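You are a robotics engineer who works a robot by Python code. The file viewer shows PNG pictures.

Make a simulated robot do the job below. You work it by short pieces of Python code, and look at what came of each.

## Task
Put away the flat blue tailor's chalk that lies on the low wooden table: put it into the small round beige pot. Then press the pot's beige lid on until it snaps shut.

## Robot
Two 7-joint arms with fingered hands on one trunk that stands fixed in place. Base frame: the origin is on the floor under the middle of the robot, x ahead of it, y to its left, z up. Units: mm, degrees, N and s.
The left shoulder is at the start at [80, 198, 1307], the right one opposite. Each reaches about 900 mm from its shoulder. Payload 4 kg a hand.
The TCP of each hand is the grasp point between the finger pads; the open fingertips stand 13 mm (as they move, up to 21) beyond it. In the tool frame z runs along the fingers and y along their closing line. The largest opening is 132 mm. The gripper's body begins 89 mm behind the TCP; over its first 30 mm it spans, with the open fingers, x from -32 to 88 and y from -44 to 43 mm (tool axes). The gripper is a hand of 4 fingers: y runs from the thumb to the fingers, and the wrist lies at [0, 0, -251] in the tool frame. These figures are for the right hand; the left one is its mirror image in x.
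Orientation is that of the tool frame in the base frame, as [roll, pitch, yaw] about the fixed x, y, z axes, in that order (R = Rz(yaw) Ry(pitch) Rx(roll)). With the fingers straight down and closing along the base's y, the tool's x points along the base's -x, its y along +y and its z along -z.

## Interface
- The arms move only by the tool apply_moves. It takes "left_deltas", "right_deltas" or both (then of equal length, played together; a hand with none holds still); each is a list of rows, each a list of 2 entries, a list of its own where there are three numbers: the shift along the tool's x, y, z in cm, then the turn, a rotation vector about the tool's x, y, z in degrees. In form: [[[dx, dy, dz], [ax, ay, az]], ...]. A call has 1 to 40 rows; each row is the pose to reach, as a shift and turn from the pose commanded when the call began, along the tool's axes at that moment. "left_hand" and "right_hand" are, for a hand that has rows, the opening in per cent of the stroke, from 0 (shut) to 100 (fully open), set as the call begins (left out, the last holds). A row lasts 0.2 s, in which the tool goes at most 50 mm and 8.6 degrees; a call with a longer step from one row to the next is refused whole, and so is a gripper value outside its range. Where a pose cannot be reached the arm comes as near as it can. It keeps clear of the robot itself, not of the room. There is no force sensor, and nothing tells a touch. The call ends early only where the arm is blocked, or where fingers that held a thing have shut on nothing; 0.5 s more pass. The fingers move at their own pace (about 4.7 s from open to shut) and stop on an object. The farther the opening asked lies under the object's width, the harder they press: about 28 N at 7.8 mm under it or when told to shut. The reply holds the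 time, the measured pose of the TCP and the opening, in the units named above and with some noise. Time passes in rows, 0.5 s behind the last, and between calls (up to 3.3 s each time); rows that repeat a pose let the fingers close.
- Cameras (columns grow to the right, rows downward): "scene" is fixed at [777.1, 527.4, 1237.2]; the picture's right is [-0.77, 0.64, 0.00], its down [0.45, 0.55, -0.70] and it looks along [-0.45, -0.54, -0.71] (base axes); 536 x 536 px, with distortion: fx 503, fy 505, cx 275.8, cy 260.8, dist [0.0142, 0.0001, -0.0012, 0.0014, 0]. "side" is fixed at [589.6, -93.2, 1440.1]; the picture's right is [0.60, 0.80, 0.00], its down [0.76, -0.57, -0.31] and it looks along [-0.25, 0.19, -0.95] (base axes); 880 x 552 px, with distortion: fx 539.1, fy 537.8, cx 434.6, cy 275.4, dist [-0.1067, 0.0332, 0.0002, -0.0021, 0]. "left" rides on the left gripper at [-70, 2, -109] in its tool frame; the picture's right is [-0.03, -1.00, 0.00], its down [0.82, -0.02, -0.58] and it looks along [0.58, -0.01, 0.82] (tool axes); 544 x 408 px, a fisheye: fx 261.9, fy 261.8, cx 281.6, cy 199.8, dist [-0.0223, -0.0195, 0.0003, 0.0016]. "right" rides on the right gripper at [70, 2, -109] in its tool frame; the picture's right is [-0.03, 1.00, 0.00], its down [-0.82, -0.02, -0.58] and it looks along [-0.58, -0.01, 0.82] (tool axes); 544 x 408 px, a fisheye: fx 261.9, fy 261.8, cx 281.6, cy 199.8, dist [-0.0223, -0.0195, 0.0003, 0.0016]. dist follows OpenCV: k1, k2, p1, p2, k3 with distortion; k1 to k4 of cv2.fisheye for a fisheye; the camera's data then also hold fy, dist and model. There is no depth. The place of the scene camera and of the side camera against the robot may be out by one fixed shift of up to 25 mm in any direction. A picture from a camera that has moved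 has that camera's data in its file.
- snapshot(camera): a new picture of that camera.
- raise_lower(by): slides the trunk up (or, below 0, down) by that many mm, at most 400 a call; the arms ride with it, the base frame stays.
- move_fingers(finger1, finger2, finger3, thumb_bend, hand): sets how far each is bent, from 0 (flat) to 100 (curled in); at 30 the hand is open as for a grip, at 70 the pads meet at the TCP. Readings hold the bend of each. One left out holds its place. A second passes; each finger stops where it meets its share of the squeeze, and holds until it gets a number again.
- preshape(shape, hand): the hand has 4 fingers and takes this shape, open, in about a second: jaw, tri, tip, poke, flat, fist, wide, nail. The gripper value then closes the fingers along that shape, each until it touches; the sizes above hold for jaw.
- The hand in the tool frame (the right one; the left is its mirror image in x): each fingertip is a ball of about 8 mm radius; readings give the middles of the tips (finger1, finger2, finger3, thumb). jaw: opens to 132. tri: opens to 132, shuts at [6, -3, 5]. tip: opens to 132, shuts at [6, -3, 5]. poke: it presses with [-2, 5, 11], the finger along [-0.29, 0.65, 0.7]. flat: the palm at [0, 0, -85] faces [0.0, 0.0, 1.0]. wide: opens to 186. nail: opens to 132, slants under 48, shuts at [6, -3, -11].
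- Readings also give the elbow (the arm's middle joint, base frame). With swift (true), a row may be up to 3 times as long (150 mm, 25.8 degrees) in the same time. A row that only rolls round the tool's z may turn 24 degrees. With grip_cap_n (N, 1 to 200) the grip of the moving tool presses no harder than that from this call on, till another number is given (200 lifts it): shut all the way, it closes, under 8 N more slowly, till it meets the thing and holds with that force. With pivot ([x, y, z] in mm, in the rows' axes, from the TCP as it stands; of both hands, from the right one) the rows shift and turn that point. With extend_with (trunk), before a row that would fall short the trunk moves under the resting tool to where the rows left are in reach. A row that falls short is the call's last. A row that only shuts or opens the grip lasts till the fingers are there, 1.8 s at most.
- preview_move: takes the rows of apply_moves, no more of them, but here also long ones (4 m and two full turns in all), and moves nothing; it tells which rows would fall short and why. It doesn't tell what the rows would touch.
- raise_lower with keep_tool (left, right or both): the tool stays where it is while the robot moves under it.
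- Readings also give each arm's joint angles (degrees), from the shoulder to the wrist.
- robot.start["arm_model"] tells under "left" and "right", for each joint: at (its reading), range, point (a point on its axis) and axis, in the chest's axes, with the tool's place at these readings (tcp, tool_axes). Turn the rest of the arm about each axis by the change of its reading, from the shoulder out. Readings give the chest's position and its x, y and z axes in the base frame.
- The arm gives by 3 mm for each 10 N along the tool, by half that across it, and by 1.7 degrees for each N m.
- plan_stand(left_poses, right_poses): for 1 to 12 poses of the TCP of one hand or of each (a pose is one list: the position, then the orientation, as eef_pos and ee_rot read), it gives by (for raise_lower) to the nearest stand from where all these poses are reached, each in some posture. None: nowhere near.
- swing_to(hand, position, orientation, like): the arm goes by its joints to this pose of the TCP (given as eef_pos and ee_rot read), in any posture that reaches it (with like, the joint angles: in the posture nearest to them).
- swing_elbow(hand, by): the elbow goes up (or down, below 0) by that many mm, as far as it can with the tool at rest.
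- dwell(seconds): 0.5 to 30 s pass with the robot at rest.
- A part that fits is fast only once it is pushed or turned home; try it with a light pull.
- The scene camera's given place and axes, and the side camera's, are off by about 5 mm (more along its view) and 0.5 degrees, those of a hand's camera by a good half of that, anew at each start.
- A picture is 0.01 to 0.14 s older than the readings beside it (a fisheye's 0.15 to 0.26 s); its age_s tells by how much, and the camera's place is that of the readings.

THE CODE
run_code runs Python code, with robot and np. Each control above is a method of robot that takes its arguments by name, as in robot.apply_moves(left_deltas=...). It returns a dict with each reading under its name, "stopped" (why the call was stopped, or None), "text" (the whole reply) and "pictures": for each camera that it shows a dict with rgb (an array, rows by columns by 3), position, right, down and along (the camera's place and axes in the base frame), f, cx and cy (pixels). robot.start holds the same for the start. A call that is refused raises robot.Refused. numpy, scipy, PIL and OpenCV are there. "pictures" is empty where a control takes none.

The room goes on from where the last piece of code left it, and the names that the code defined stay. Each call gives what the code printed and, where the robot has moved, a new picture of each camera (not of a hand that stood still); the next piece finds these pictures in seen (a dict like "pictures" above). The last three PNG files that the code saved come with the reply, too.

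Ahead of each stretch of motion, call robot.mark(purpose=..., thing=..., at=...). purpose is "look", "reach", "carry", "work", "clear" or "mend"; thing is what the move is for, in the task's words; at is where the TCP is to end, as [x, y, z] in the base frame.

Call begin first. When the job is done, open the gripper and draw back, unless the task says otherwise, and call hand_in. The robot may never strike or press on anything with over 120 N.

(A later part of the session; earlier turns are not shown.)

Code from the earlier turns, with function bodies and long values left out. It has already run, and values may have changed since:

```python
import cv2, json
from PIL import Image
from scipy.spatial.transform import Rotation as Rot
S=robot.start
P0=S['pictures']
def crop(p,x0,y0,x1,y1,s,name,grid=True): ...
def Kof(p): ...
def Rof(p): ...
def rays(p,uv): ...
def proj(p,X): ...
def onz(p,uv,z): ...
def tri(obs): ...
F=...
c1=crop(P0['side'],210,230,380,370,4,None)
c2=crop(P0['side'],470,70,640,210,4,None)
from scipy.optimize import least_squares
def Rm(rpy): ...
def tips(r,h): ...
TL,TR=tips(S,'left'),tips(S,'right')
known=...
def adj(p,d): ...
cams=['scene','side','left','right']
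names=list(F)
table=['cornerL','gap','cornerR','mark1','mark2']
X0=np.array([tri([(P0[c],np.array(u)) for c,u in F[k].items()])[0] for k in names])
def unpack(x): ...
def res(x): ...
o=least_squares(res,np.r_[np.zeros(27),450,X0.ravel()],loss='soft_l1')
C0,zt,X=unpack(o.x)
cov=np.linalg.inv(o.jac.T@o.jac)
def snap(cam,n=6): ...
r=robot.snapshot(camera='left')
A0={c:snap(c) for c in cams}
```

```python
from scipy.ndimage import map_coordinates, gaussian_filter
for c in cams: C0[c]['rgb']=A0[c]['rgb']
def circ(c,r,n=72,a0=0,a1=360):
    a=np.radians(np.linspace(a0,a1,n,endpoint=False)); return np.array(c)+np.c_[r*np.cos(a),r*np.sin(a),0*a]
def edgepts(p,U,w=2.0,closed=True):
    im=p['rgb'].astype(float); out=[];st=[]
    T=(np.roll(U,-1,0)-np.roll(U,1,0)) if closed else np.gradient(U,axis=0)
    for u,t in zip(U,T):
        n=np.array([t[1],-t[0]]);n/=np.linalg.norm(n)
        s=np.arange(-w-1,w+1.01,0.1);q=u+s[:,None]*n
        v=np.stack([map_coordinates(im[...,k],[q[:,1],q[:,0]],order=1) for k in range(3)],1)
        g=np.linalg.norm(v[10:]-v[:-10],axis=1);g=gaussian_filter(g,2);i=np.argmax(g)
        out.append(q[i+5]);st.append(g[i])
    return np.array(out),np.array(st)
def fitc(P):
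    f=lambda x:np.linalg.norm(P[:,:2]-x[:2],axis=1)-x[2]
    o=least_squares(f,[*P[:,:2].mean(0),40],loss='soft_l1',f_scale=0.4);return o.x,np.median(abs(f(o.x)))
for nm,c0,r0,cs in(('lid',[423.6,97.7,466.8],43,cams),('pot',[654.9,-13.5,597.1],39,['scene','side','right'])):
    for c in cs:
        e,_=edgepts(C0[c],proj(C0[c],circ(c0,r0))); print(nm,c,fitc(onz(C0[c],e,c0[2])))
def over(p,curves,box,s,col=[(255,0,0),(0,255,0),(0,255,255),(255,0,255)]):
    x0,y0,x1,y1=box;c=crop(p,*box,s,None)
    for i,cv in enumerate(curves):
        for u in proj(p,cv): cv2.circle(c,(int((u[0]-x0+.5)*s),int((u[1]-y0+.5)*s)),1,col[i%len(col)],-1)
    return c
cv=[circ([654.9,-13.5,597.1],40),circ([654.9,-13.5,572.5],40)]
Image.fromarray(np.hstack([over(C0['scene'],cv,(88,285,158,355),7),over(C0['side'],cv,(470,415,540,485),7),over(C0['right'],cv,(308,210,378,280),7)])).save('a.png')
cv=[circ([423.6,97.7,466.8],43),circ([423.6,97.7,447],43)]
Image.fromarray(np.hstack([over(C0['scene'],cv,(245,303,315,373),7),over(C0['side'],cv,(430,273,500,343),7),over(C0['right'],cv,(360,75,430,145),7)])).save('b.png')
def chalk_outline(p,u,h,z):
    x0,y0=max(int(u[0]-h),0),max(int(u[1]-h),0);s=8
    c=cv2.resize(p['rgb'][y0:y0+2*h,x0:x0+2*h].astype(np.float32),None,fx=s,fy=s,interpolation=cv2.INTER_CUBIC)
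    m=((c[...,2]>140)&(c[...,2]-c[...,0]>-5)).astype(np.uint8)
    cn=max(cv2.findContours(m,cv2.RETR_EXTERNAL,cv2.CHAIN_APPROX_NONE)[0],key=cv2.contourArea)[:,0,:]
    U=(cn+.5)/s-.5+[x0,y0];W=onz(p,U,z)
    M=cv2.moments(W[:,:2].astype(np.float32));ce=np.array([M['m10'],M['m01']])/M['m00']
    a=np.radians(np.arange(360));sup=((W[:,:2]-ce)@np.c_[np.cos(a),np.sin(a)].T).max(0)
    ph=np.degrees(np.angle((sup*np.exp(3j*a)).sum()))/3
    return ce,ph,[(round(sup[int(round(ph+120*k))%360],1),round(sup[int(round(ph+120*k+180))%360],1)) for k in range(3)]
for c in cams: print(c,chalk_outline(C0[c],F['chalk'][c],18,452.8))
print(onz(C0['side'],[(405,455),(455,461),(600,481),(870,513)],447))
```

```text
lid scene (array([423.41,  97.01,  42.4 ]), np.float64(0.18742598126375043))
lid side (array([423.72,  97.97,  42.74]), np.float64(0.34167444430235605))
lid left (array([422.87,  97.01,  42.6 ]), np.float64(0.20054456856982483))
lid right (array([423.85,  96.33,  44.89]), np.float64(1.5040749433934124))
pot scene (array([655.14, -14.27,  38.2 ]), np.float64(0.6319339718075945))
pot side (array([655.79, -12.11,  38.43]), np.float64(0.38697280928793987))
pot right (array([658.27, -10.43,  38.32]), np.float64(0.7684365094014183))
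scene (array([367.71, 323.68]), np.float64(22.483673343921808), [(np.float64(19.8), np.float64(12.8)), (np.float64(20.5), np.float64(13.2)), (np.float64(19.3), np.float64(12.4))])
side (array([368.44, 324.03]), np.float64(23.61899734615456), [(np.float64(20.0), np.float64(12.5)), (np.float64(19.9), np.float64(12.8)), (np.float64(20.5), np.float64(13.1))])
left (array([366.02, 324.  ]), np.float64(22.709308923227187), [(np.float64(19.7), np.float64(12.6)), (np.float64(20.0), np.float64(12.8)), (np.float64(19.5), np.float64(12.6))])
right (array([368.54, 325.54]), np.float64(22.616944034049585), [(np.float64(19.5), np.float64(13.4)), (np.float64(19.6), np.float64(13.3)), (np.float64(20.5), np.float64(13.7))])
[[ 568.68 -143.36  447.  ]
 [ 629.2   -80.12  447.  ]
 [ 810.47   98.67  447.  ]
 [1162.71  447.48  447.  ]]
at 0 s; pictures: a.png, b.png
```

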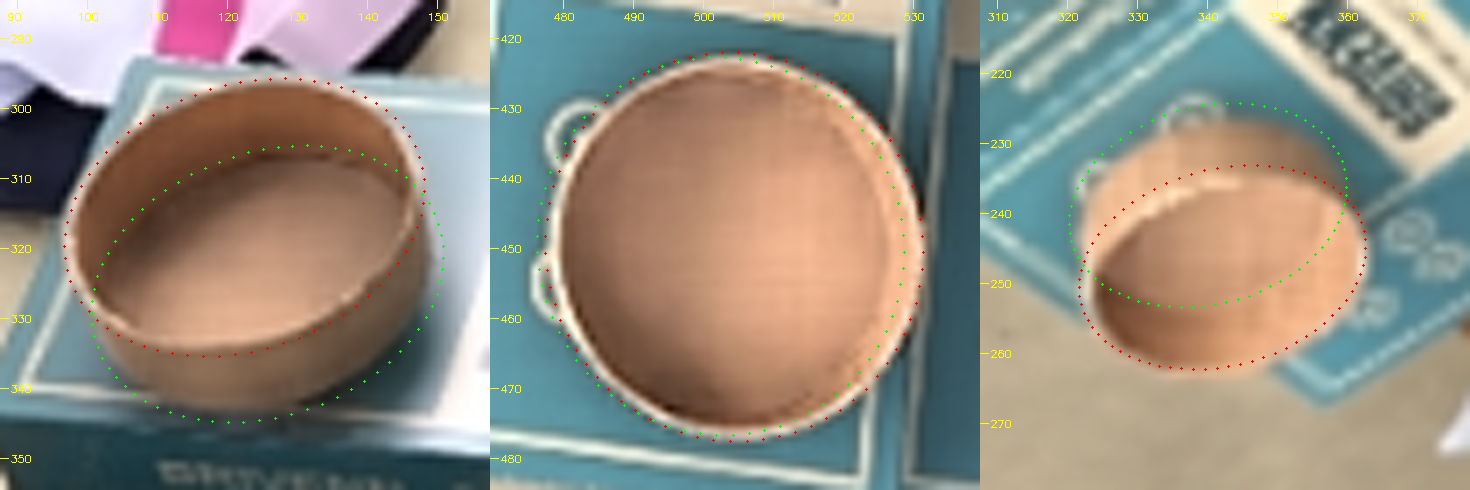

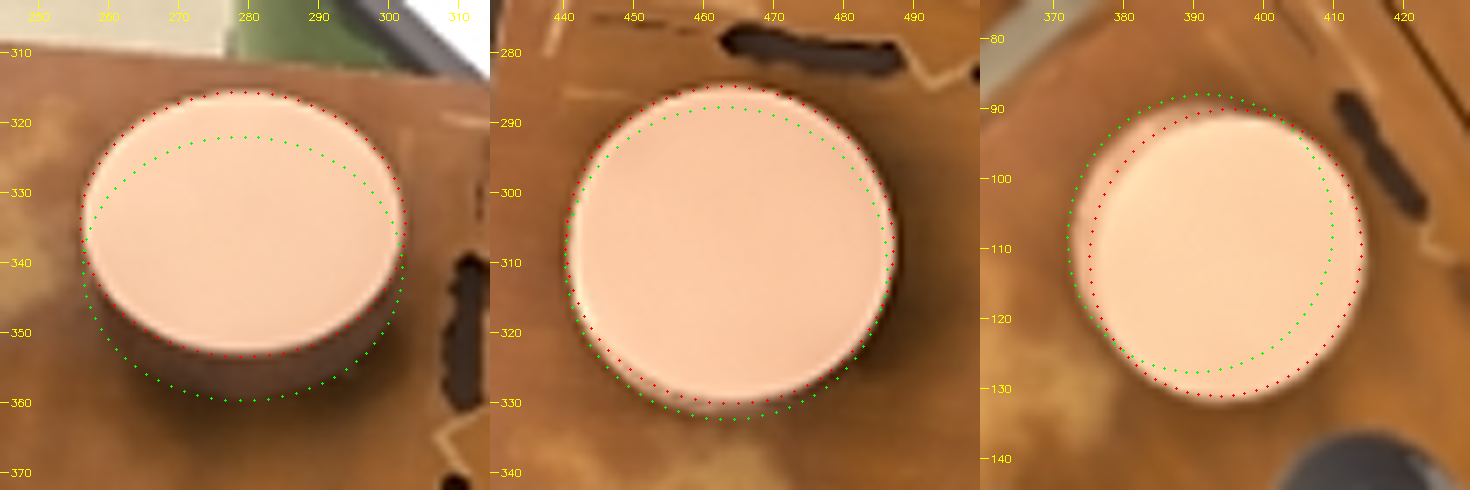

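```python
def down(yaw): return [180,0,180+yaw]
for nm,kw in dict(
 Lall=dict(left_poses=[[367,324,445]+down(-7),[367,324,660]+down(-7),[655,-13,660]+down(-20),[655,-13,575]+down(-20),[424,98,460]+down(-20)]),
 Lall7=dict(left_poses=[[367,324,445]+down(-7),[367,324,660]+down(-7),[655,-13,660]+down(-7),[655,-13,575]+down(-7),[424,98,460]+down(-7)]),
 Rlid=dict(right_poses=[[655,-13,660]+down(0),[655,-13,575]+down(0),[424,98,460]+down(0)])).items():
    try: print(nm,robot.plan_stand(**kw)['text'])
    except robot.Refused as e: print(nm,e)
AM=S['arm_model']
def fk(h,q,allp=False):
    m=AM[h];T=np.eye(4);pts=[]
    for i in range(7):
        p=np.array(m['point'][i]);pts.append(T[:3,:3]@p+T[:3,3])
        R=Rot.from_rotvec(np.array(m['axis'][i])*np.radians(q[i]-m['at'][i])).as_matrix()
        A=np.eye(4);A[:3,:3]=R;A[:3,3]=p-R@p;T=T@A
    P=T[:3,:3]@m['tcp']+T[:3,3];R=T[:3,:3]@np.array(m['tool_axes']).T
    return (P,R,np.array(pts)) if allp else (P,R)
def ik(h,pos,R,cz,q0):
    rg=np.array(AM[h]['range']);pos=np.array(pos)-[1.2,0.4,cz]
    def f(q):
        P,Rq=fk(h,q);return np.r_[P-pos,300*Rot.from_matrix(Rq@R.T).as_rotvec(),0.01*(q-q0)]
    o=least_squares(f,q0,bounds=(rg[:,0],rg[:,1]));return o.x,np.linalg.norm(o.fun[:6])
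for by in(-200,-250,-300,-350):
    print(by)
    for h,ps in(('left',[([367,324,445],-7),([655,-13,660],-30),([655,-13,575],-30),([424,98,460],-30),([450,90,640],-30)]),('right',[([424,98,460],0),([450,90,640],0),([655,-13,575],0)])):
        q=np.array(AM[h]['at'])
        for p,y in ps:
            q,e=ik(h,p,Rm(down(y)),1307.7+by,q);print('  ',h,p,y,q.round(0),round(e,1))
```

```text
Lall by: None
Lall7 by: None
Rlid by: -400.0
-200
   left [367, 324, 445] -7 [ 24. -19.  34.  63.  28. -93.  87.] 0.0
   left [655, -13, 660] -30 [ -20.   62.    0.   21.   31. -100.  111.] 0.0
   left [655, -13, 575] -30 [-20.  65. -12.  19.  23. -82. 104.] 21.8
   left [424, 98, 460] -30 [-16.  63. -26.   2.  15. -56.  91.] 81.8
   left [450, 90, 640] -30 [-16.  82. -26.   2.  27. -91. 103.] 148.0
   right [424, 98, 460] 0 [-41.  19.   9.  48. 153.  91. 104.] 0.0
   right [450, 90, 640] 0 [-38.   5.  43.  55. 133. 130.  81.] 0.0
   right [655, -13, 575] 0 [-18.  65. -12.  19. 156.  83.  84.] 15.5
-250
   left [367, 324, 445] -7 [  24.  -24.   40.   71.   33. -104.   92.] 0.0
   left [655, -13, 660] -30 [ -20.   54.   13.   25.   38. -114.  118.] 0.0
   left [655, -13, 575] -30 [-20.  69. -12.  19.  26. -90. 107.] 6.3
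   left [424, 98, 460] -30 [-16.  68. -26.   2.  18. -66.  94.] 109.6
   left [450, 90, 640] -30 [ -16.   87.  -26.    2.   31. -100.  107.] 163.4
   right [424, 98, 460] 0 [-41.  13.  16.  58. 147. 105.  98.] 0.0
   right [450, 90, 640] 0 [-38.   3.  53.  53. 126. 140.  74.] 0.0
   right [655, -13, 575] 0 [-18.  66.  -9.  20. 153.  92.  80.] 0.1
-300
   left [367, 324, 445] -7 [  24.  -28.   45.   77.   38. -116.   98.] 0.0
   left [655, -13, 660] -30 [ -20.   53.   19.   27.   44. -125.  124.] 0.0
   left [655, -13, 575] -30 [ -20.   59.    4.   25.   34. -106.  114.] 0.0
   left [424, 98, 460] -30 [ -16.   -8.   22.   87.   45. -126.  121.] 0.0
   left [450, 90, 640] -30 [ -16.  -22.   78.   60.   68. -157.  144.] 0.0
   right [424, 98, 460] 0 [-41.  10.  22.  64. 140. 118.  91.] 0.0
   right [450, 90, 640] 0 [-38.   2.  64.  47. 119. 149.  67.] 0.0
   right [655, -13, 575] 0 [-18.  52.  13.  25. 145. 109.  73.] 0.0
-350
   left [367, 324, 445] -7 [  24.  -30.   51.   81.   45. -128.  105.] 0.0
   left [655, -13, 660] -30 [ -20.   55.   23.   28.   50. -135.  130.] 0.0
   left [655, -13, 575] -30 [ -20.   54.   12.   30.   40. -119.  120.] 0.0
   left [424, 98, 460] -30 [ -16.  -12.   33.   87.   53. -139.  129.] 0.0
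   left [450, 90, 640] -30 [ -16.  -25.   95.   48.   73. -163.  149.] 0.0
   right [424, 98, 460] 0 [-41.   8.  27.  69. 133. 130.  83.] 0.0
   right [450, 90, 640] 0 [-38.   2.  75.  38. 112. 157.  60.] 0.0
   right [655, -13, 575] 0 [-18.  48.  24.  24. 140. 118.  68.] 0.0
at 0 s; pictures: scene, side
```

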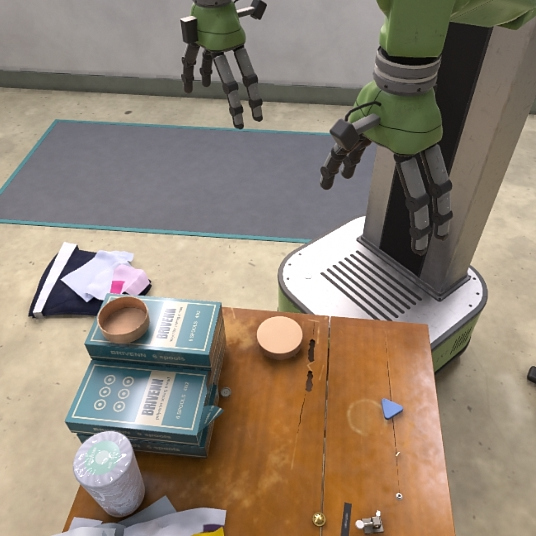

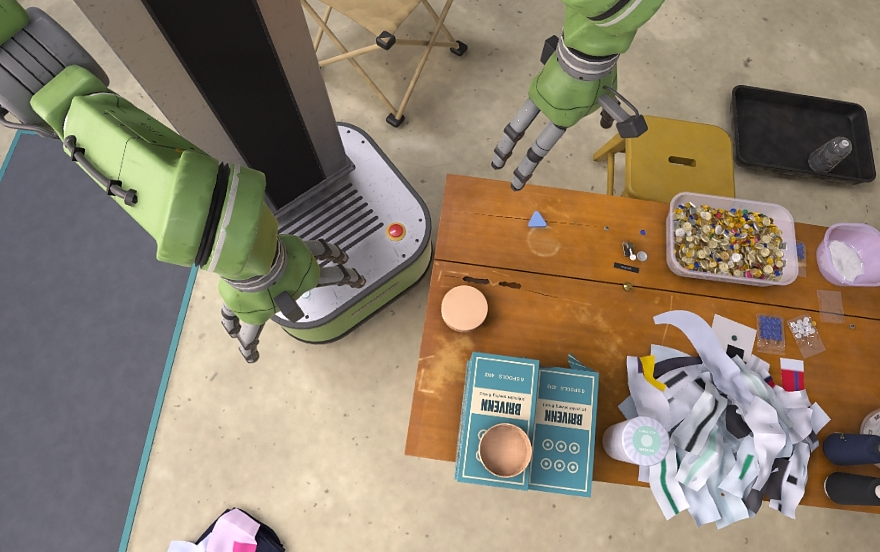

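```python
for h in('left','right'):
  for p,y in [([367,324,445],-7),([367,324,550],-7),([500,180,640],-15),([655,-13,640],-30),([655,-13,575],-30),([655,-13,575],0),([424,98,460],0),([450,90,620],0)]:
    if h=='right' and p[1]>150: continue
    try: print(h,p,y,robot.plan_stand(**{h+'_poses':[p+down(y)]})['text'])
    except robot.Refused as e: print(e)
```

```text
left [367, 324, 445] -7 by: -200.0
left [367, 324, 550] -7 by: -100.0
left [500, 180, 640] -15 by: -200.0
left [655, -13, 640] -30 by: -400.0
left [655, -13, 575] -30 by: -500.0
left [655, -13, 575] 0 by: -500.0
left [424, 98, 460] 0 by: -300.0
left [450, 90, 620] 0 by: -100.0
right [655, -13, 640] -30 by: -400.0
right [655, -13, 575] -30 by: -400.0
right [655, -13, 575] 0 by: -400.0
right [424, 98, 460] 0 by: -400.0
right [450, 90, 620] 0 by: -300.0
at 0 s; pictures: scene, side
```

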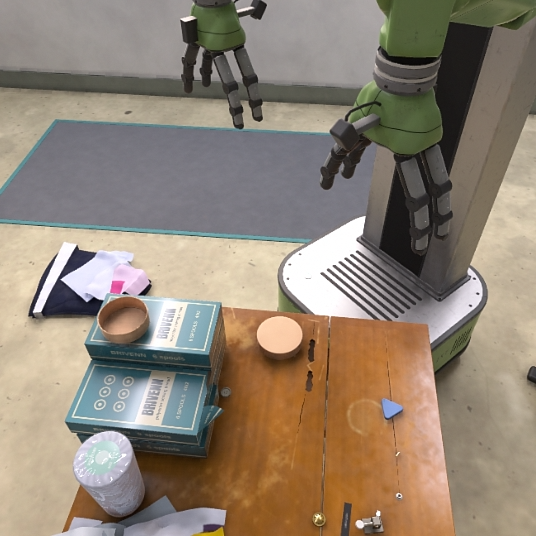

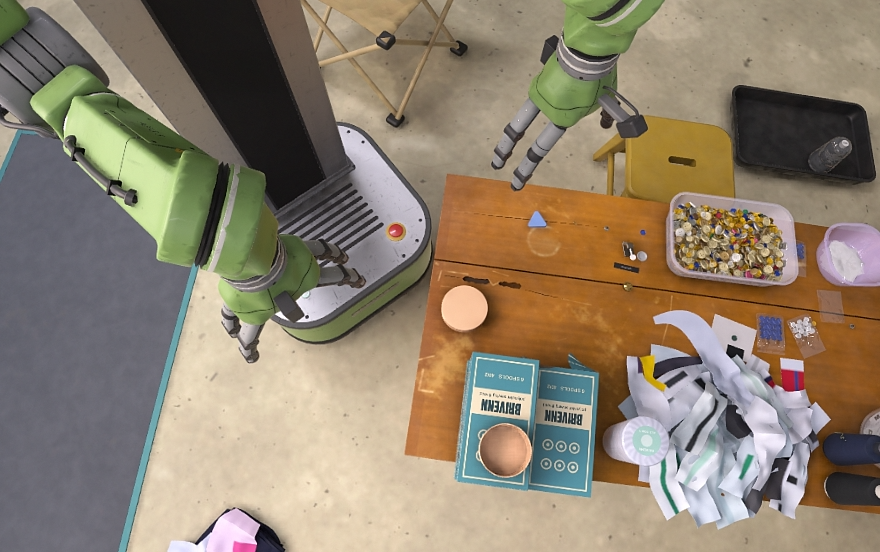

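```python
from scipy.interpolate import CubicSpline, PchipInterpolator
CMD={h:[np.array(S[h+'_eef_pos'],float),Rm(down(0))] for h in('left','right')}
def rows_for(h,poses):
    p0,R0=CMD[h]
    return [[(R0.T@(np.array(p)-p0)/10).tolist(),np.degrees(Rot.from_matrix(R0.T@R).as_rotvec()).tolist()] for p,R in poses]
def path(h,wps,R1=None,step=35,n=None,p0=None,R0=None):
    p0=CMD[h][0] if p0 is None else np.array(p0,float); R0=CMD[h][1] if R0 is None else R0
    R1=R0 if R1 is None else R1
    W=np.array([p0]+[np.array(w,float) for w in wps]);s=np.r_[0,np.cumsum(np.maximum(np.linalg.norm(np.diff(W,axis=0),axis=1),1e-3))]
    D=PchipInterpolator(s,W)(np.linspace(0,s[-1],400));L=np.r_[0,np.cumsum(np.linalg.norm(np.diff(D,axis=0),axis=1)+1e-9)]
    rv=Rot.from_matrix(R0.T@R1).as_rotvec()
    if n is None: n=int(max(2,np.ceil(L[-1]*1.4/step),np.ceil(np.degrees(np.linalg.norm(rv))*1.4/7)))
    t=np.arange(1,n+1)/n;e=0.3*t+0.7*(3*t*t-2*t**3)
    return [(np.array([np.interp(k*L[-1],L,D[:,j]) for j in range(3)]),R0@Rot.from_rotvec(rv*k).as_matrix()) for k in e]
LOG=[]
def show(r,hs=('left','right')):
    print('t',r['clock'],'stopped',r['stopped'],'chest',r['chest position'])
    for h in hs: print(h,r[h+'_eef_pos'],r[h+'_ee_rot'],'cmd',CMD[h][0],'open',r[h+'_opening'],r[h+'_shape'],r[h+'_bend'],'\n   tips',r[h+'_fingertips'],'\n   q',r[h+'_joint angles'])
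def go(left=None,right=None,**kw):
    global last
    a={}
    if left: a['left_deltas']=rows_for('left',left)
    if right: a['right_deltas']=rows_for('right',right)
    r=robot.apply_moves(**a,**kw);last=r;LOG.append(r)
    for h,ps in(('left',left),('right',right)):
        if ps: CMD[h]=[np.array(ps[-1][0],float),ps[-1][1]]
    if r['stopped']: print(r['text'])
    show(r,[h for h,ps in(('left',left),('right',right)) if ps]);return r
for by in(-310,-340):
    q=np.array(AM['left']['at']);print(by)
    for p,R in path('left',[[400,290,550],[520,150,630],[655,-13,640],[655,-13,570]],Rm(down(-30)),p0=[367,324,470],R0=Rm(down(-7)),n=10):
        q,e=ik('left',p,R,1307.7+by,q);print(p,q.round(0),round(e,1))
print(robot.preview_move(left_deltas=rows_for('left',[([655,-13,570+330],Rm(down(-30))),([655,-13,650+330],Rm(down(-30)))]))['text'])
print(robot.preview_move(right_deltas=rows_for('right',[([655,-13,570+330],Rm(down(0))),([655,-13,650+330],Rm(down(0)))]))['text'])
```

```text
-310
[375.   316.2  496.48] [  22.  -30.   52.   81.   47. -130.  107.] 0.0
[392.17 298.35 537.73] [  18.  -32.   61.   78.   53. -139.  115.] 0.0
[424.67 262.5  577.35] [  11.  -30.   71.   71.   58. -146.  125.] 0.0
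[466.86 213.17 609.55] [   2.  -23.   76.   59.   61. -150.  134.] 0.0
[514.95 156.   629.16] [  -5.   -9.   73.   48.   61. -149.  138.] 0.0
[564.46  96.72 634.5 ] [ -12.    9.   61.   40.   57. -144.  137.] 0.0
[610.66  40.86 637.67] [ -16.   28.   45.   33.   51. -135.  133.] 0.0
[650.58  -7.62 639.8 ] [ -20.   50.   24.   25.   43. -123.  126.] 0.0
[655.   -13.   598.75] [ -20.   54.   14.   24.   37. -113.  118.] 0.0
[655. -13. 570.] [ -20.   57.    7.   23.   34. -106.  114.] 0.0
-340
[375.   316.2  496.48] [  22.  -32.   57.   82.   52. -138.  112.] 0.0
[392.17 298.35 537.73] [  18.  -34.   68.   78.   58. -146.  121.] 0.0
[424.67 262.5  577.35] [  11.  -32.   79.   68.   63. -152.  130.] 0.0
[466.86 213.17 609.55] [   2.  -24.   84.   55.   66. -155.  138.] 0.0
[514.95 156.   629.16] [  -5.   -9.   80.   44.   66. -154.  142.] 0.0
[564.46  96.72 634.5 ] [ -12.   10.   67.   37.   61. -149.  141.] 0.0
[610.66  40.86 637.67] [ -16.   29.   49.   31.   54. -141.  136.] 0.0
[650.58  -7.62 639.8 ] [ -20.   50.   28.   25.   46. -129.  129.] 0.0
[655.   -13.   598.75] [ -20.   53.   19.   25.   41. -120.  122.] 0.0
[655. -13. 570.] [ -20.   54.   14.   25.   38. -114.  118.] 0.0
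every row is in reach
left fingertips at the last pose, as now bent (base frame): [[707.0, 42.0, 975.0], [675.0, 60.0, 975.0], [601.0, -68.0, 975.0], [632.0, -86.0, 975.0]]
every row is in reach
right fingertips at the last pose, as now bent (base frame): [[637.0, 60.0, 976.0], [673.0, 60.0, 976.0], [673.0, -88.0, 976.0], [637.0, -88.0, 976.0]]
at 0 s; pictures: scene, side
```

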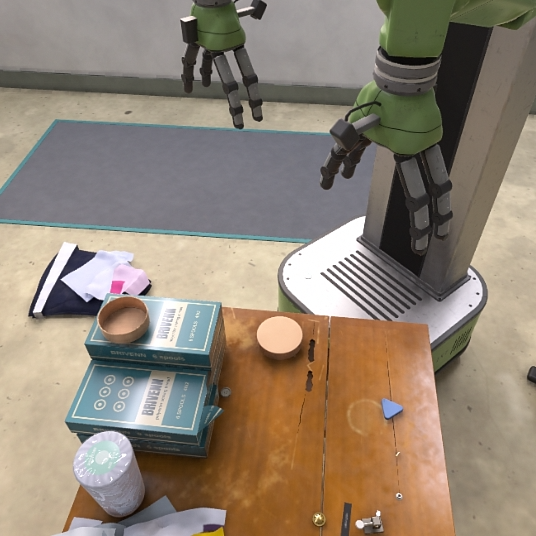

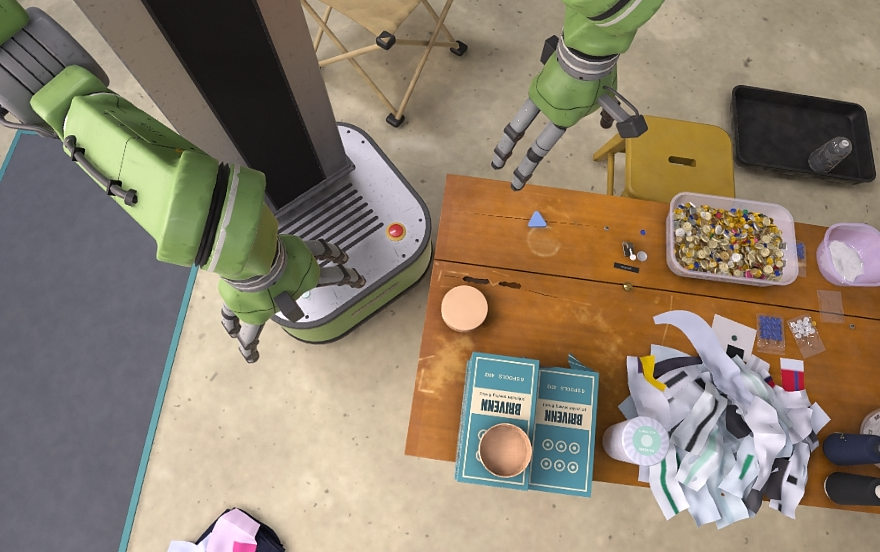

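```python
robot.mark(purpose='reach',thing="flat blue tailor's chalk",at=[362,327,448])
r=robot.raise_lower(by=-310);LOG.append(r)
for h in CMD: CMD[h][0]=CMD[h][0]+[0,0,-310]
show(r)
r=robot.preshape(shape='nail',hand='left');LOG.append(r);show(r);print(r['text'])
R1=r;A1={c:snap(c) for c in cams}
```

```text
t 4.0 stopped None chest [1.6, 0.3, 997.9]
left [388.6, 244.5, 540.5] [-180.0, 0.0, 179.9] cmd [388.7 244.1 539.9] open 132.0 jaw [30.0, 30.0, 30.0, 30.0] 
   tips [[-19.1, 74.1, 5.3], [18.0, 74.0, 5.2], [18.7, -73.5, 5.2], [-18.7, -73.3, 5.5]] 
   q [8.5, -35.8, 62.9, 81.5, 53.4, -139.3, 134.8]
right [366.8, -125.8, 515.9] [-180.0, -0.1, -180.0] cmd [ 367.  -124.9  515.1] open 131.8 jaw [30.0, 30.0, 30.0, 30.0] 
   tips [[18.4, 73.9, 5.6], [-18.3, 73.9, 4.8], [-17.4, -74.6, 4.8], [18.3, -73.9, 5.6]] 
   q [-14.0, -28.5, 42.9, 95.8, 124.2, 142.5, 48.1]
t 4.9 stopped None chest [1.6, 0.4, 998.3]
left [388.5, 244.6, 540.2] [-180.0, -0.1, 179.9] cmd [388.7 244.1 539.9] open 132.0 nail [30.0, 30.0, 30.0, 30.0] 
   tips [[-19.1, 74.1, 5.3], [18.0, 74.0, 5.2], [18.7, -73.5, 5.2], [-18.7, -73.3, 5.5]] 
   q [8.6, -35.8, 62.8, 81.5, 53.3, -139.2, 134.8]
right [366.8, -125.8, 515.6] [-180.0, -0.1, -180.0] cmd [ 367.  -124.9  515.1] open 131.8 jaw [30.0, 30.0, 30.0, 30.0] 
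   tips [[18.4, 73.9, 5.6], [-18.3, 73.9, 4.8], [-17.4, -74.6, 4.8], [18.3, -73.9, 5.6]] 
   q [-14.0, -28.5, 42.8, 95.7, 124.3, 142.4, 48.2]
clock: 4.9
left_eef_pos: [388.5, 244.6, 540.2]
left_ee_rot: [-180.0, -0.1, 179.9]
left_opening: 132.0
left_shape: nail
left_bend: [30.0, 30.0, 30.0, 30.0]
left_fingertips: [[-19.1, 74.1, 5.3], [18.0, 74.0, 5.2], [18.7, -73.5, 5.2], [-18.7, -73.3, 5.5]]
left_joint angles: [8.6, -35.8, 62.8, 81.5, 53.3, -139.2, 134.8]
left_elbow: [91.2, 197.6, 728.8]
right_eef_pos: [366.8, -125.8, 515.6]
right_ee_rot: [-180.0, -0.1, -180.0]
right_opening: 131.8
right_shape: jaw
right_bend: [30.0, 30.0, 30.0, 30.0]
right_fingertips: [[18.4, 73.9, 5.6], [-18.3, 73.9, 4.8], [-17.4, -74.6, 4.8], [18.3, -73.9, 5.6]]
right_joint angles: [-14.0, -28.5, 42.8, 95.7, 124.3, 142.4, 48.2]
right_elbow: [75.2, -197.9, 696.2]
trunk travel left (down, up): [-406.0, 434.0]
chest position: [1.6, 0.4, 998.3]
chest axes: [[1.0, 0.0, -0.0011], [0.0, 1.0, -0.0002], [0.0011, 0.0002, 1.0]]
at 5 s; pictures: scene, right, left, side
```

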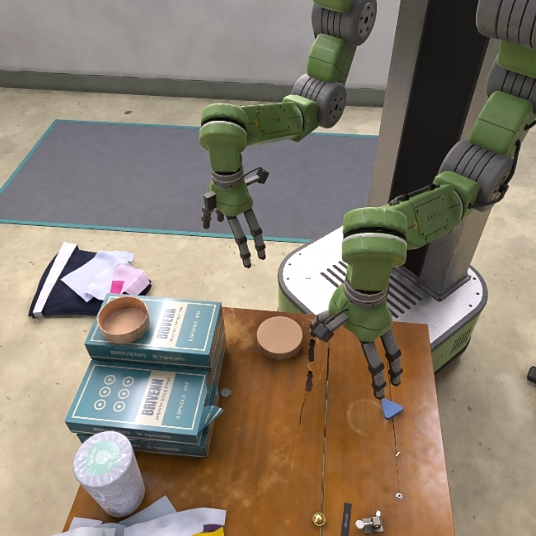

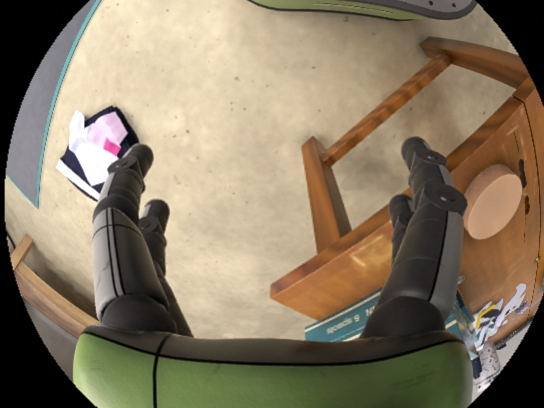

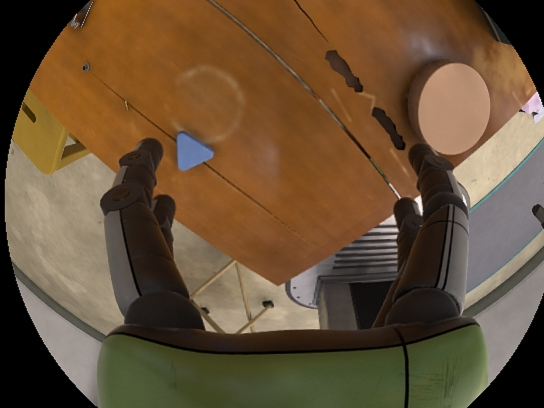

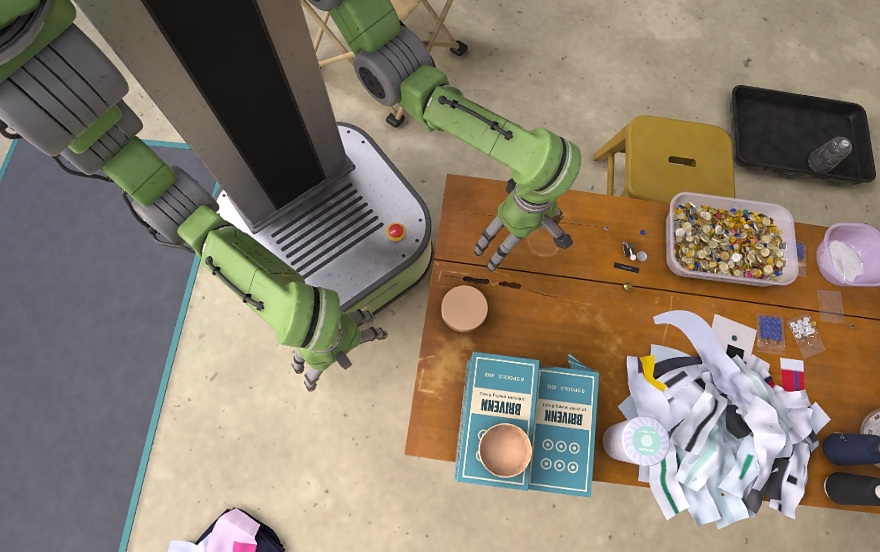

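```python
crop(A1['left'],60,20,300,260,4,'a.png')
crop(A1['left'],290,20,544,260,4,'b.png')
TL,TR=tips(R1,'left'),tips(R1,'right')
for c in('scene','side'):
    q=dict(C0[c]);q['rgb']=A1[c]['rgb'];A1[c+'c']=q;print(c,proj(q,TL),proj(q,TR))
Image.fromarray(np.vstack([np.hstack([over(A1['scenec'],[TL,TR],(295,340,415,410),6),over(A1['scenec'],[TL,TR],(170,205,290,275),6)]),
 np.hstack([over(A1['sidec'],[TL,TR],(460,205,580,275),6),over(A1['sidec'],[TL,TR],(280,325,400,395),6)])])).save('c.png')
print(proj(A1['left'],TL))
```

```text
scene [[378.37 393.54]
 [394.75 380.08]
 [330.31 321.2 ]
 [314.21 332.45]] [[261.45 255.23]
 [246.87 263.15]
 [206.17 224.54]
 [220.09 218.14]]
side [[556.23 219.46]
 [542.9  204.53]
 [479.54 249.69]
 [492.9  265.67]] [[370.68 317.9 ]
 [382.83 334.31]
 [311.07 385.67]
 [300.06 368.59]]
[[141.7  147.24]
 [156.41 205.27]
 [406.56 211.84]
 [424.14 155.13]]
at 5 s; pictures: a.png, b.png, c.png
```

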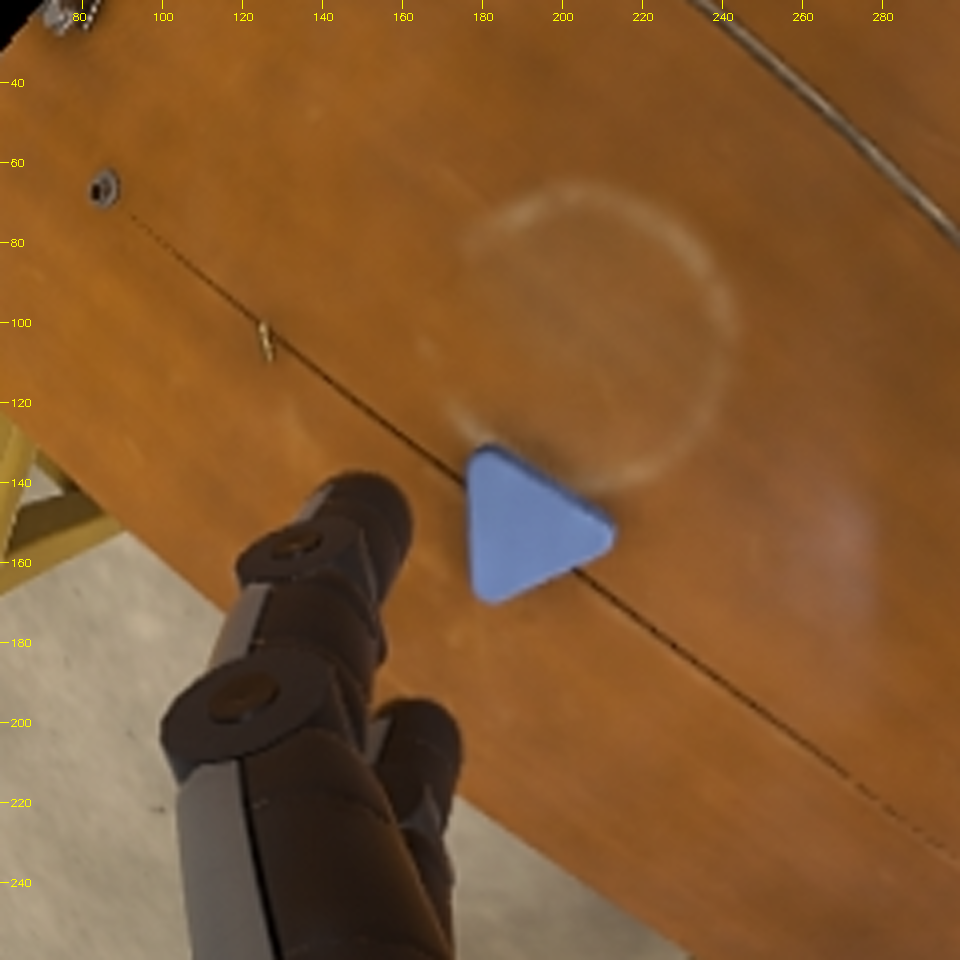

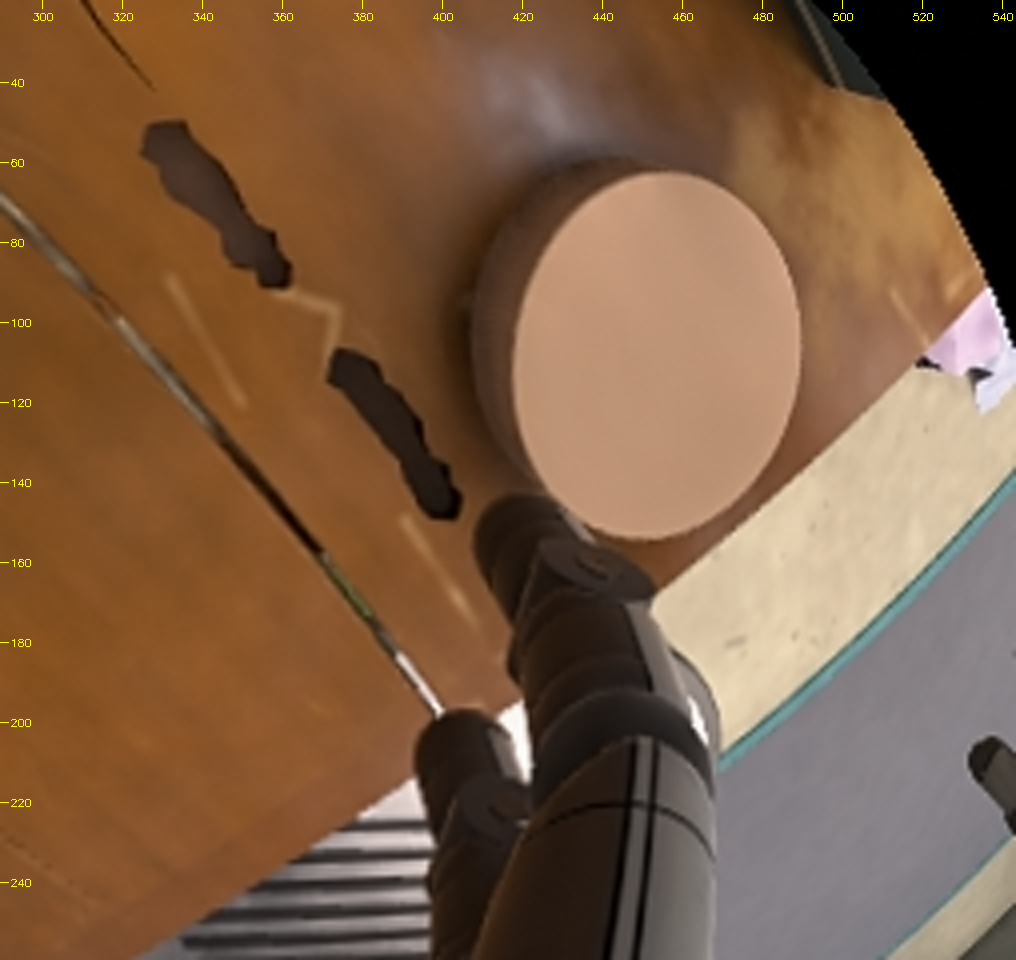

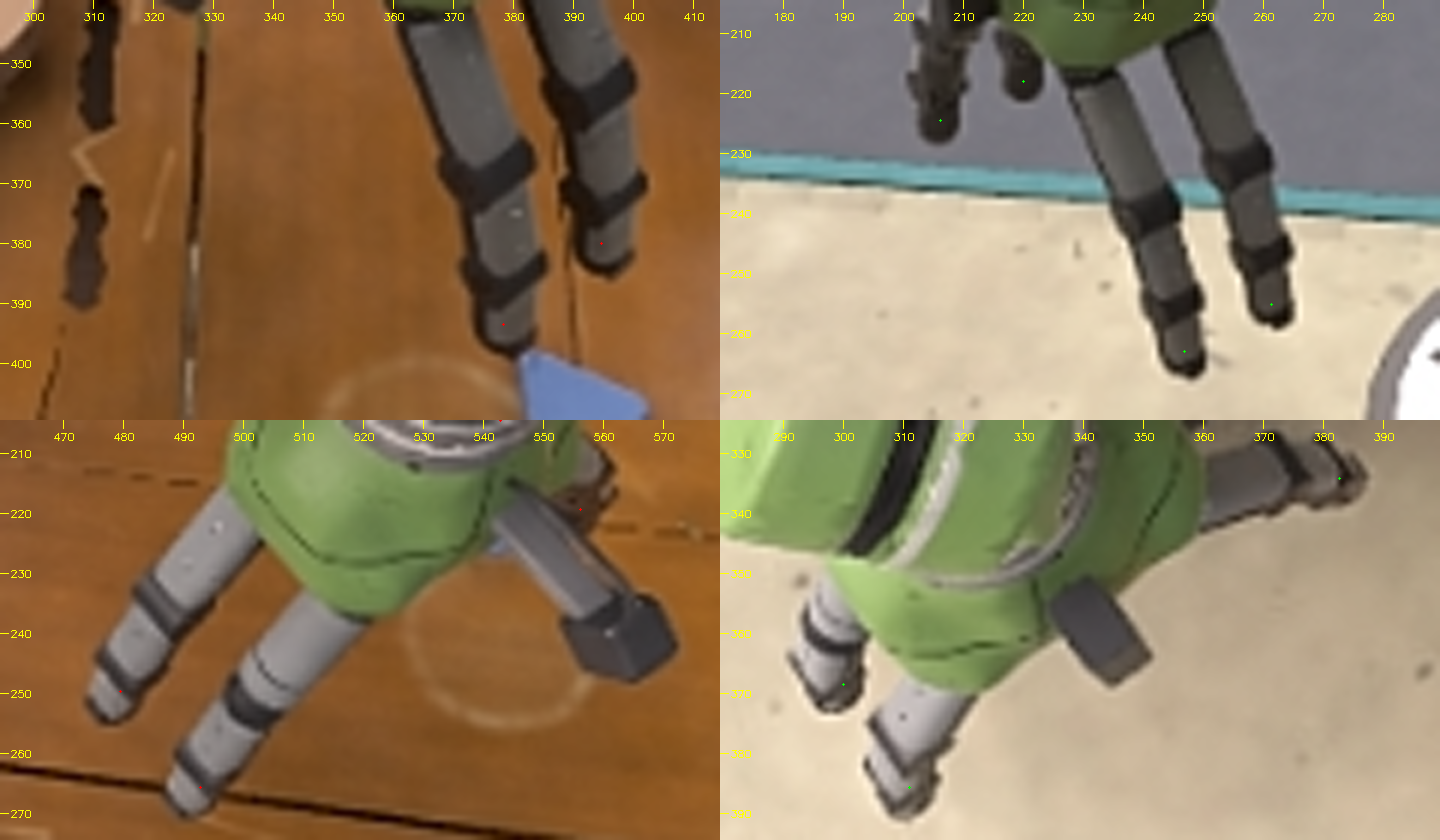

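```python
SH={'scene':A0['scene'],'side':A0['side'],'left':A0['left'],'right':A0['right'],'left1':A1['left'],'right1':A1['right']}
def camof(s): return [c for c in cams if s.startswith(c)][0]
def adjc(p,d):
    R=Rof(p).T; return adj(p,np.r_[R@d[:3],R@d[3:6]])
for k in('gap','cornerR'): F.pop(k,None)
table=['cornerL','mark1','mark2','vee']
F['mark1']['left1']=(388.3,128.3);F['mark2']['left1']=(343.3,70);F['eye']['left1']=(85.3,66.5);F['cornerL']['left1']=(278.5,285.5)
F['vee']=dict(scene=(306.6,364.8),side=(492.8,284.7),left1=(373.8,96.5))
ce=chalk_outline(A1['left'],(192,151),28,452.8)[0];F['chalk']['left1']=tuple(proj(A1['left'],[*ce,452.8])[0])
for c in cams:
    ce=chalk_outline(C0[c],F['chalk'][c],18,452.8)[0];F['chalk'][c]=tuple(proj(C0[c],[*ce,452.8])[0])
F.pop('lid',None)
known=known[:14]
known+=[('left1',TL[0],(149.5,150)),('left1',TL[1],(163.5,205.5)),('left1',TL[2],(404.8,208.5)),('left1',TL[3],(421,156)),
 ('scene',TL[0],(378.7,393.3)),('scene',TL[1],(395.2,380.5)),('scene',TR[0],(261.2,255)),('scene',TR[1],(246.5,263.2)),('scene',TR[2],(205.8,224.8)),('scene',TR[3],(220,218)),
 ('side',TL[2],(478,250.8)),('side',TL[3],(491.2,266.5)),('side',TR[1],(382.7,334.5)),('side',TR[2],(310.7,386.2))]
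CE={'lid':{},'pot':{}}
CI={'lid':np.array([423.6,97.7,466.8,42.5]),'pot':np.array([655,-13.5,597,39.3])}
for s in('scene','side','left'):
    e,_=edgepts(C0[s],proj(C0[s],circ(CI['lid'][:3],42.5,36)));CE['lid'][s]=e
el=cv2.fitEllipse(np.array([(455,62),(489.5,105),(450,154),(417.5,113),(427,78),(481,76),(476,141),(425,141)],np.float32))
def ellpts(el,n=36):
    a=np.linspace(0,2*np.pi,n,endpoint=False);t=np.radians(el[2])
    return np.c_[el[1][0]/2*np.cos(a),el[1][1]/2*np.sin(a)]@np.array([[np.cos(t),np.sin(t)],[-np.sin(t),np.cos(t)]])+el[0]
CE['lid']['left1']=edgepts(A1['left'],ellpts(el),3)[0]
def BA():
    global CAL,CC,PT,ZT,CI
    names=list(F);hs=[s for s in SH if camof(s) in('left','right')];cn=[k for k in CE if CE[k]]
    X0=np.array([tri([(SH[c],np.array(u)) for c,u in F[k].items()])[0] for k in names])
    i1=28+6*len(hs);i2=i1+4*len(cn)
    def un(x):
        cal={c:x[6*i:6*i+6].copy() for i,c in enumerate(cams)}
        for c in('scene','side'): cal[c][:3]+=Rof(SH[c])@x[24:27]
        C={s:adjc(SH[s],cal[camof(s)]+(x[28+6*hs.index(s):34+6*hs.index(s)] if s in hs else 0)) for s in SH}
        return cal,C,x[27],dict(zip(cn,x[i1:i2].reshape(-1,4))),x[i2:].reshape(-1,3)
    def cres(p,e,c):
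        W=onz(p,e,c[2]);d=W-c[:3];Q=c[:3]+d/np.linalg.norm(d,axis=1)[:,None]*c[3]
        return np.linalg.norm(proj(p,Q)-e,axis=1)*np.sign(np.linalg.norm(d,axis=1)-c[3])
    def res(x):
        cal,C,zt,ci,X=un(x);r=[]
        for k,Xk in zip(names,X):
            for c,u in F[k].items(): r+=list((proj(C[c],Xk)[0]-u)/0.5)
            if k in table: r.append((Xk[2]-zt)/0.5)
        for c,Xk,u in known: r+=list((proj(C[c],Xk)[0]-u)/(0.8 if c in('scene','side') else 1.5))
        for k in cn:
            for s,e in CE[k].items(): r+=list(cres(C[s],e,ci[k])/1.2)
        for i in range(4): r+=list(x[6*i:6*i+3]/(np.array([4,4,7]) if i<2 else np.array([2.5,2.5,4.5])))+list(x[6*i+3:6*i+6]/(0.5 if i<2 else 0.3))
        r+=list(x[24:27]/15)+list((x[28:i1].reshape(-1,6)/[.4,.4,.4,.08,.08,.08]).ravel())
        return np.array(r)
    o=least_squares(res,np.r_[np.zeros(27),447,np.zeros(6*len(hs)),np.ravel([CI[k] for k in cn]),X0.ravel()],loss='soft_l1',x_scale='jac',max_nfev=60)
    CAL,CC,ZT,ci,X=un(o.x);CI.update(ci);PT=dict(zip(names,X))
    cov=np.linalg.inv(o.jac.T@o.jac);print('zt',ZT,np.sqrt(cov[27,27]),'cost',o.cost);print(CAL);print(CI)
    for k,Xk in PT.items():print(k,Xk,[np.round(proj(CC[c],Xk)[0]-u,1).tolist() for c,u in F[k].items()])
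    print([np.round(proj(CC[c],Xk)[0]-u,1).tolist() for c,Xk,u in known])
    for k in cn: print(k,{s:np.round([np.median(cres(CC[s],e,ci[k])),np.std(cres(CC[s],e,ci[k]))],2).tolist() for s,e in CE[k].items()})
BA()
print(chalk_outline(CC['left1'],(192,151),28,PT['chalk'][2]))
cv=[circ(CI['lid'][:3],CI['lid'][3]),circ([*CI['lid'][:2],ZT],CI['lid'][3])]
Image.fromarray(np.hstack([over(CC['left1'],cv,(395,50,505,160),6),over(CC['right1'],cv,(434,145,544,255),6)])).save('a.png')
Image.fromarray(np.hstack([over(CC['right1'],[TR],(100,125,190,235),6),over(CC['right1'],[TR],(375,125,465,235),6)])).save('b.png')
```

```text
zt 449.4554748752862 1.2366318798910838 cost 34.28268157562209
{'scene': array([ 0.14, 11.01,  4.08,  0.05, -0.47, -0.44]), 'side': array([ 0.63,  5.98, 13.41, -0.07,  0.01,  0.21]), 'left': array([-0.75,  0.15, -6.88, -0.19, -0.31,  0.5 ]), 'right': array([ 3.23,  2.35, -3.02, -0.  ,  0.06,  0.16])}
{'lid': array([423.84,  98.78, 468.91,  42.43]), 'pot': array([655. , -13.5, 597. ,  39.3])}
cornerL [176.99 248.27 449.42] [[-0.4, 0.1], [-0.3, 0.1], [0.1, 1.3], [1.1, 0.1], [-0.2, -0.2]]
chalk [368.93 325.01 457.  ] [[0.1, -0.3], [-0.1, -0.3], [-0.1, -0.2], [-0.1, -0.1], [-0.1, -0.2]]
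mark1 [391.82 154.28 449.3 ] [[0.7, 0.3], [0.4, 0.8], [-0.5, 0.1], [0.1, 0.1], [0.8, 0.3]]
mark2 [438.05 200.33 449.52] [[0.5, 0.2], [0.8, 0.3], [-0.1, -0.0], [-0.5, 0.0], [0.1, 0.2]]
gold [578.35 377.79 452.16] [[0.1, -0.1], [0.2, 0.1], [-0.1, -0.1]]
eye [463.9  428.09 451.91] [[-0.2, -0.1], [0.2, -0.1], [-0.4, -0.2], [-0.0, -0.1], [0.2, 0.1]]
pot [654.94 -13.08 597.08] [[-0.1, 0.2], [-0.3, -0.2], [0.1, 0.2]]
box1 [507.57  43.24 571.52] [[-0.3, 0.1], [0.1, 0.0], [-0.0, 0.6], [0.1, 0.0]]
box2 [649.01 -95.97 572.43] [[-0.2, 0.0], [0.0, -0.2], [-0.1, -0.0]]
box3 [723.24 -20.59 572.67] [[-0.1, 0.0], [-0.1, -0.1]]
vee [418.98 172.96 449.58] [[0.6, 0.1], [-0.5, 0.3], [-0.0, -0.1]]
[[0.7, 0.7], [1.0, -0.2], [-0.3, -0.3], [-1.2, 0.2], [0.3, -0.5], [-0.2, -0.0], [0.5, -0.4], [-0.0, -0.2], [0.2, -0.4], [0.3, -1.2], [-0.3, 0.5], [0.1, 0.6], [-0.2, 1.0], [-0.0, -0.0], [-0.1, -0.0], [0.0, -0.1], [-1.0, 1.0], [-1.2, -0.9], [-0.6, 0.1], [-0.8, -0.5], [-0.1, 0.2], [0.1, -0.1], [0.0, -0.3], [-0.2, 0.1], [0.8, -0.6], [1.0, -0.3], [-0.5, 0.3], [-0.2, 0.0]]
lid {'scene': [-0.1, 0.12], 'side': [0.23, 0.51], 'left': [-0.03, 0.16], 'left1': [-0.1, 0.49]}
(array([368.72, 324.99]), np.float64(23.19802118045817), [(np.float64(19.4), np.float64(12.1)), (np.float64(20.3), np.float64(12.7)), (np.float64(20.1), np.float64(12.6))])
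at 5 s; pictures: a.png, b.png
```

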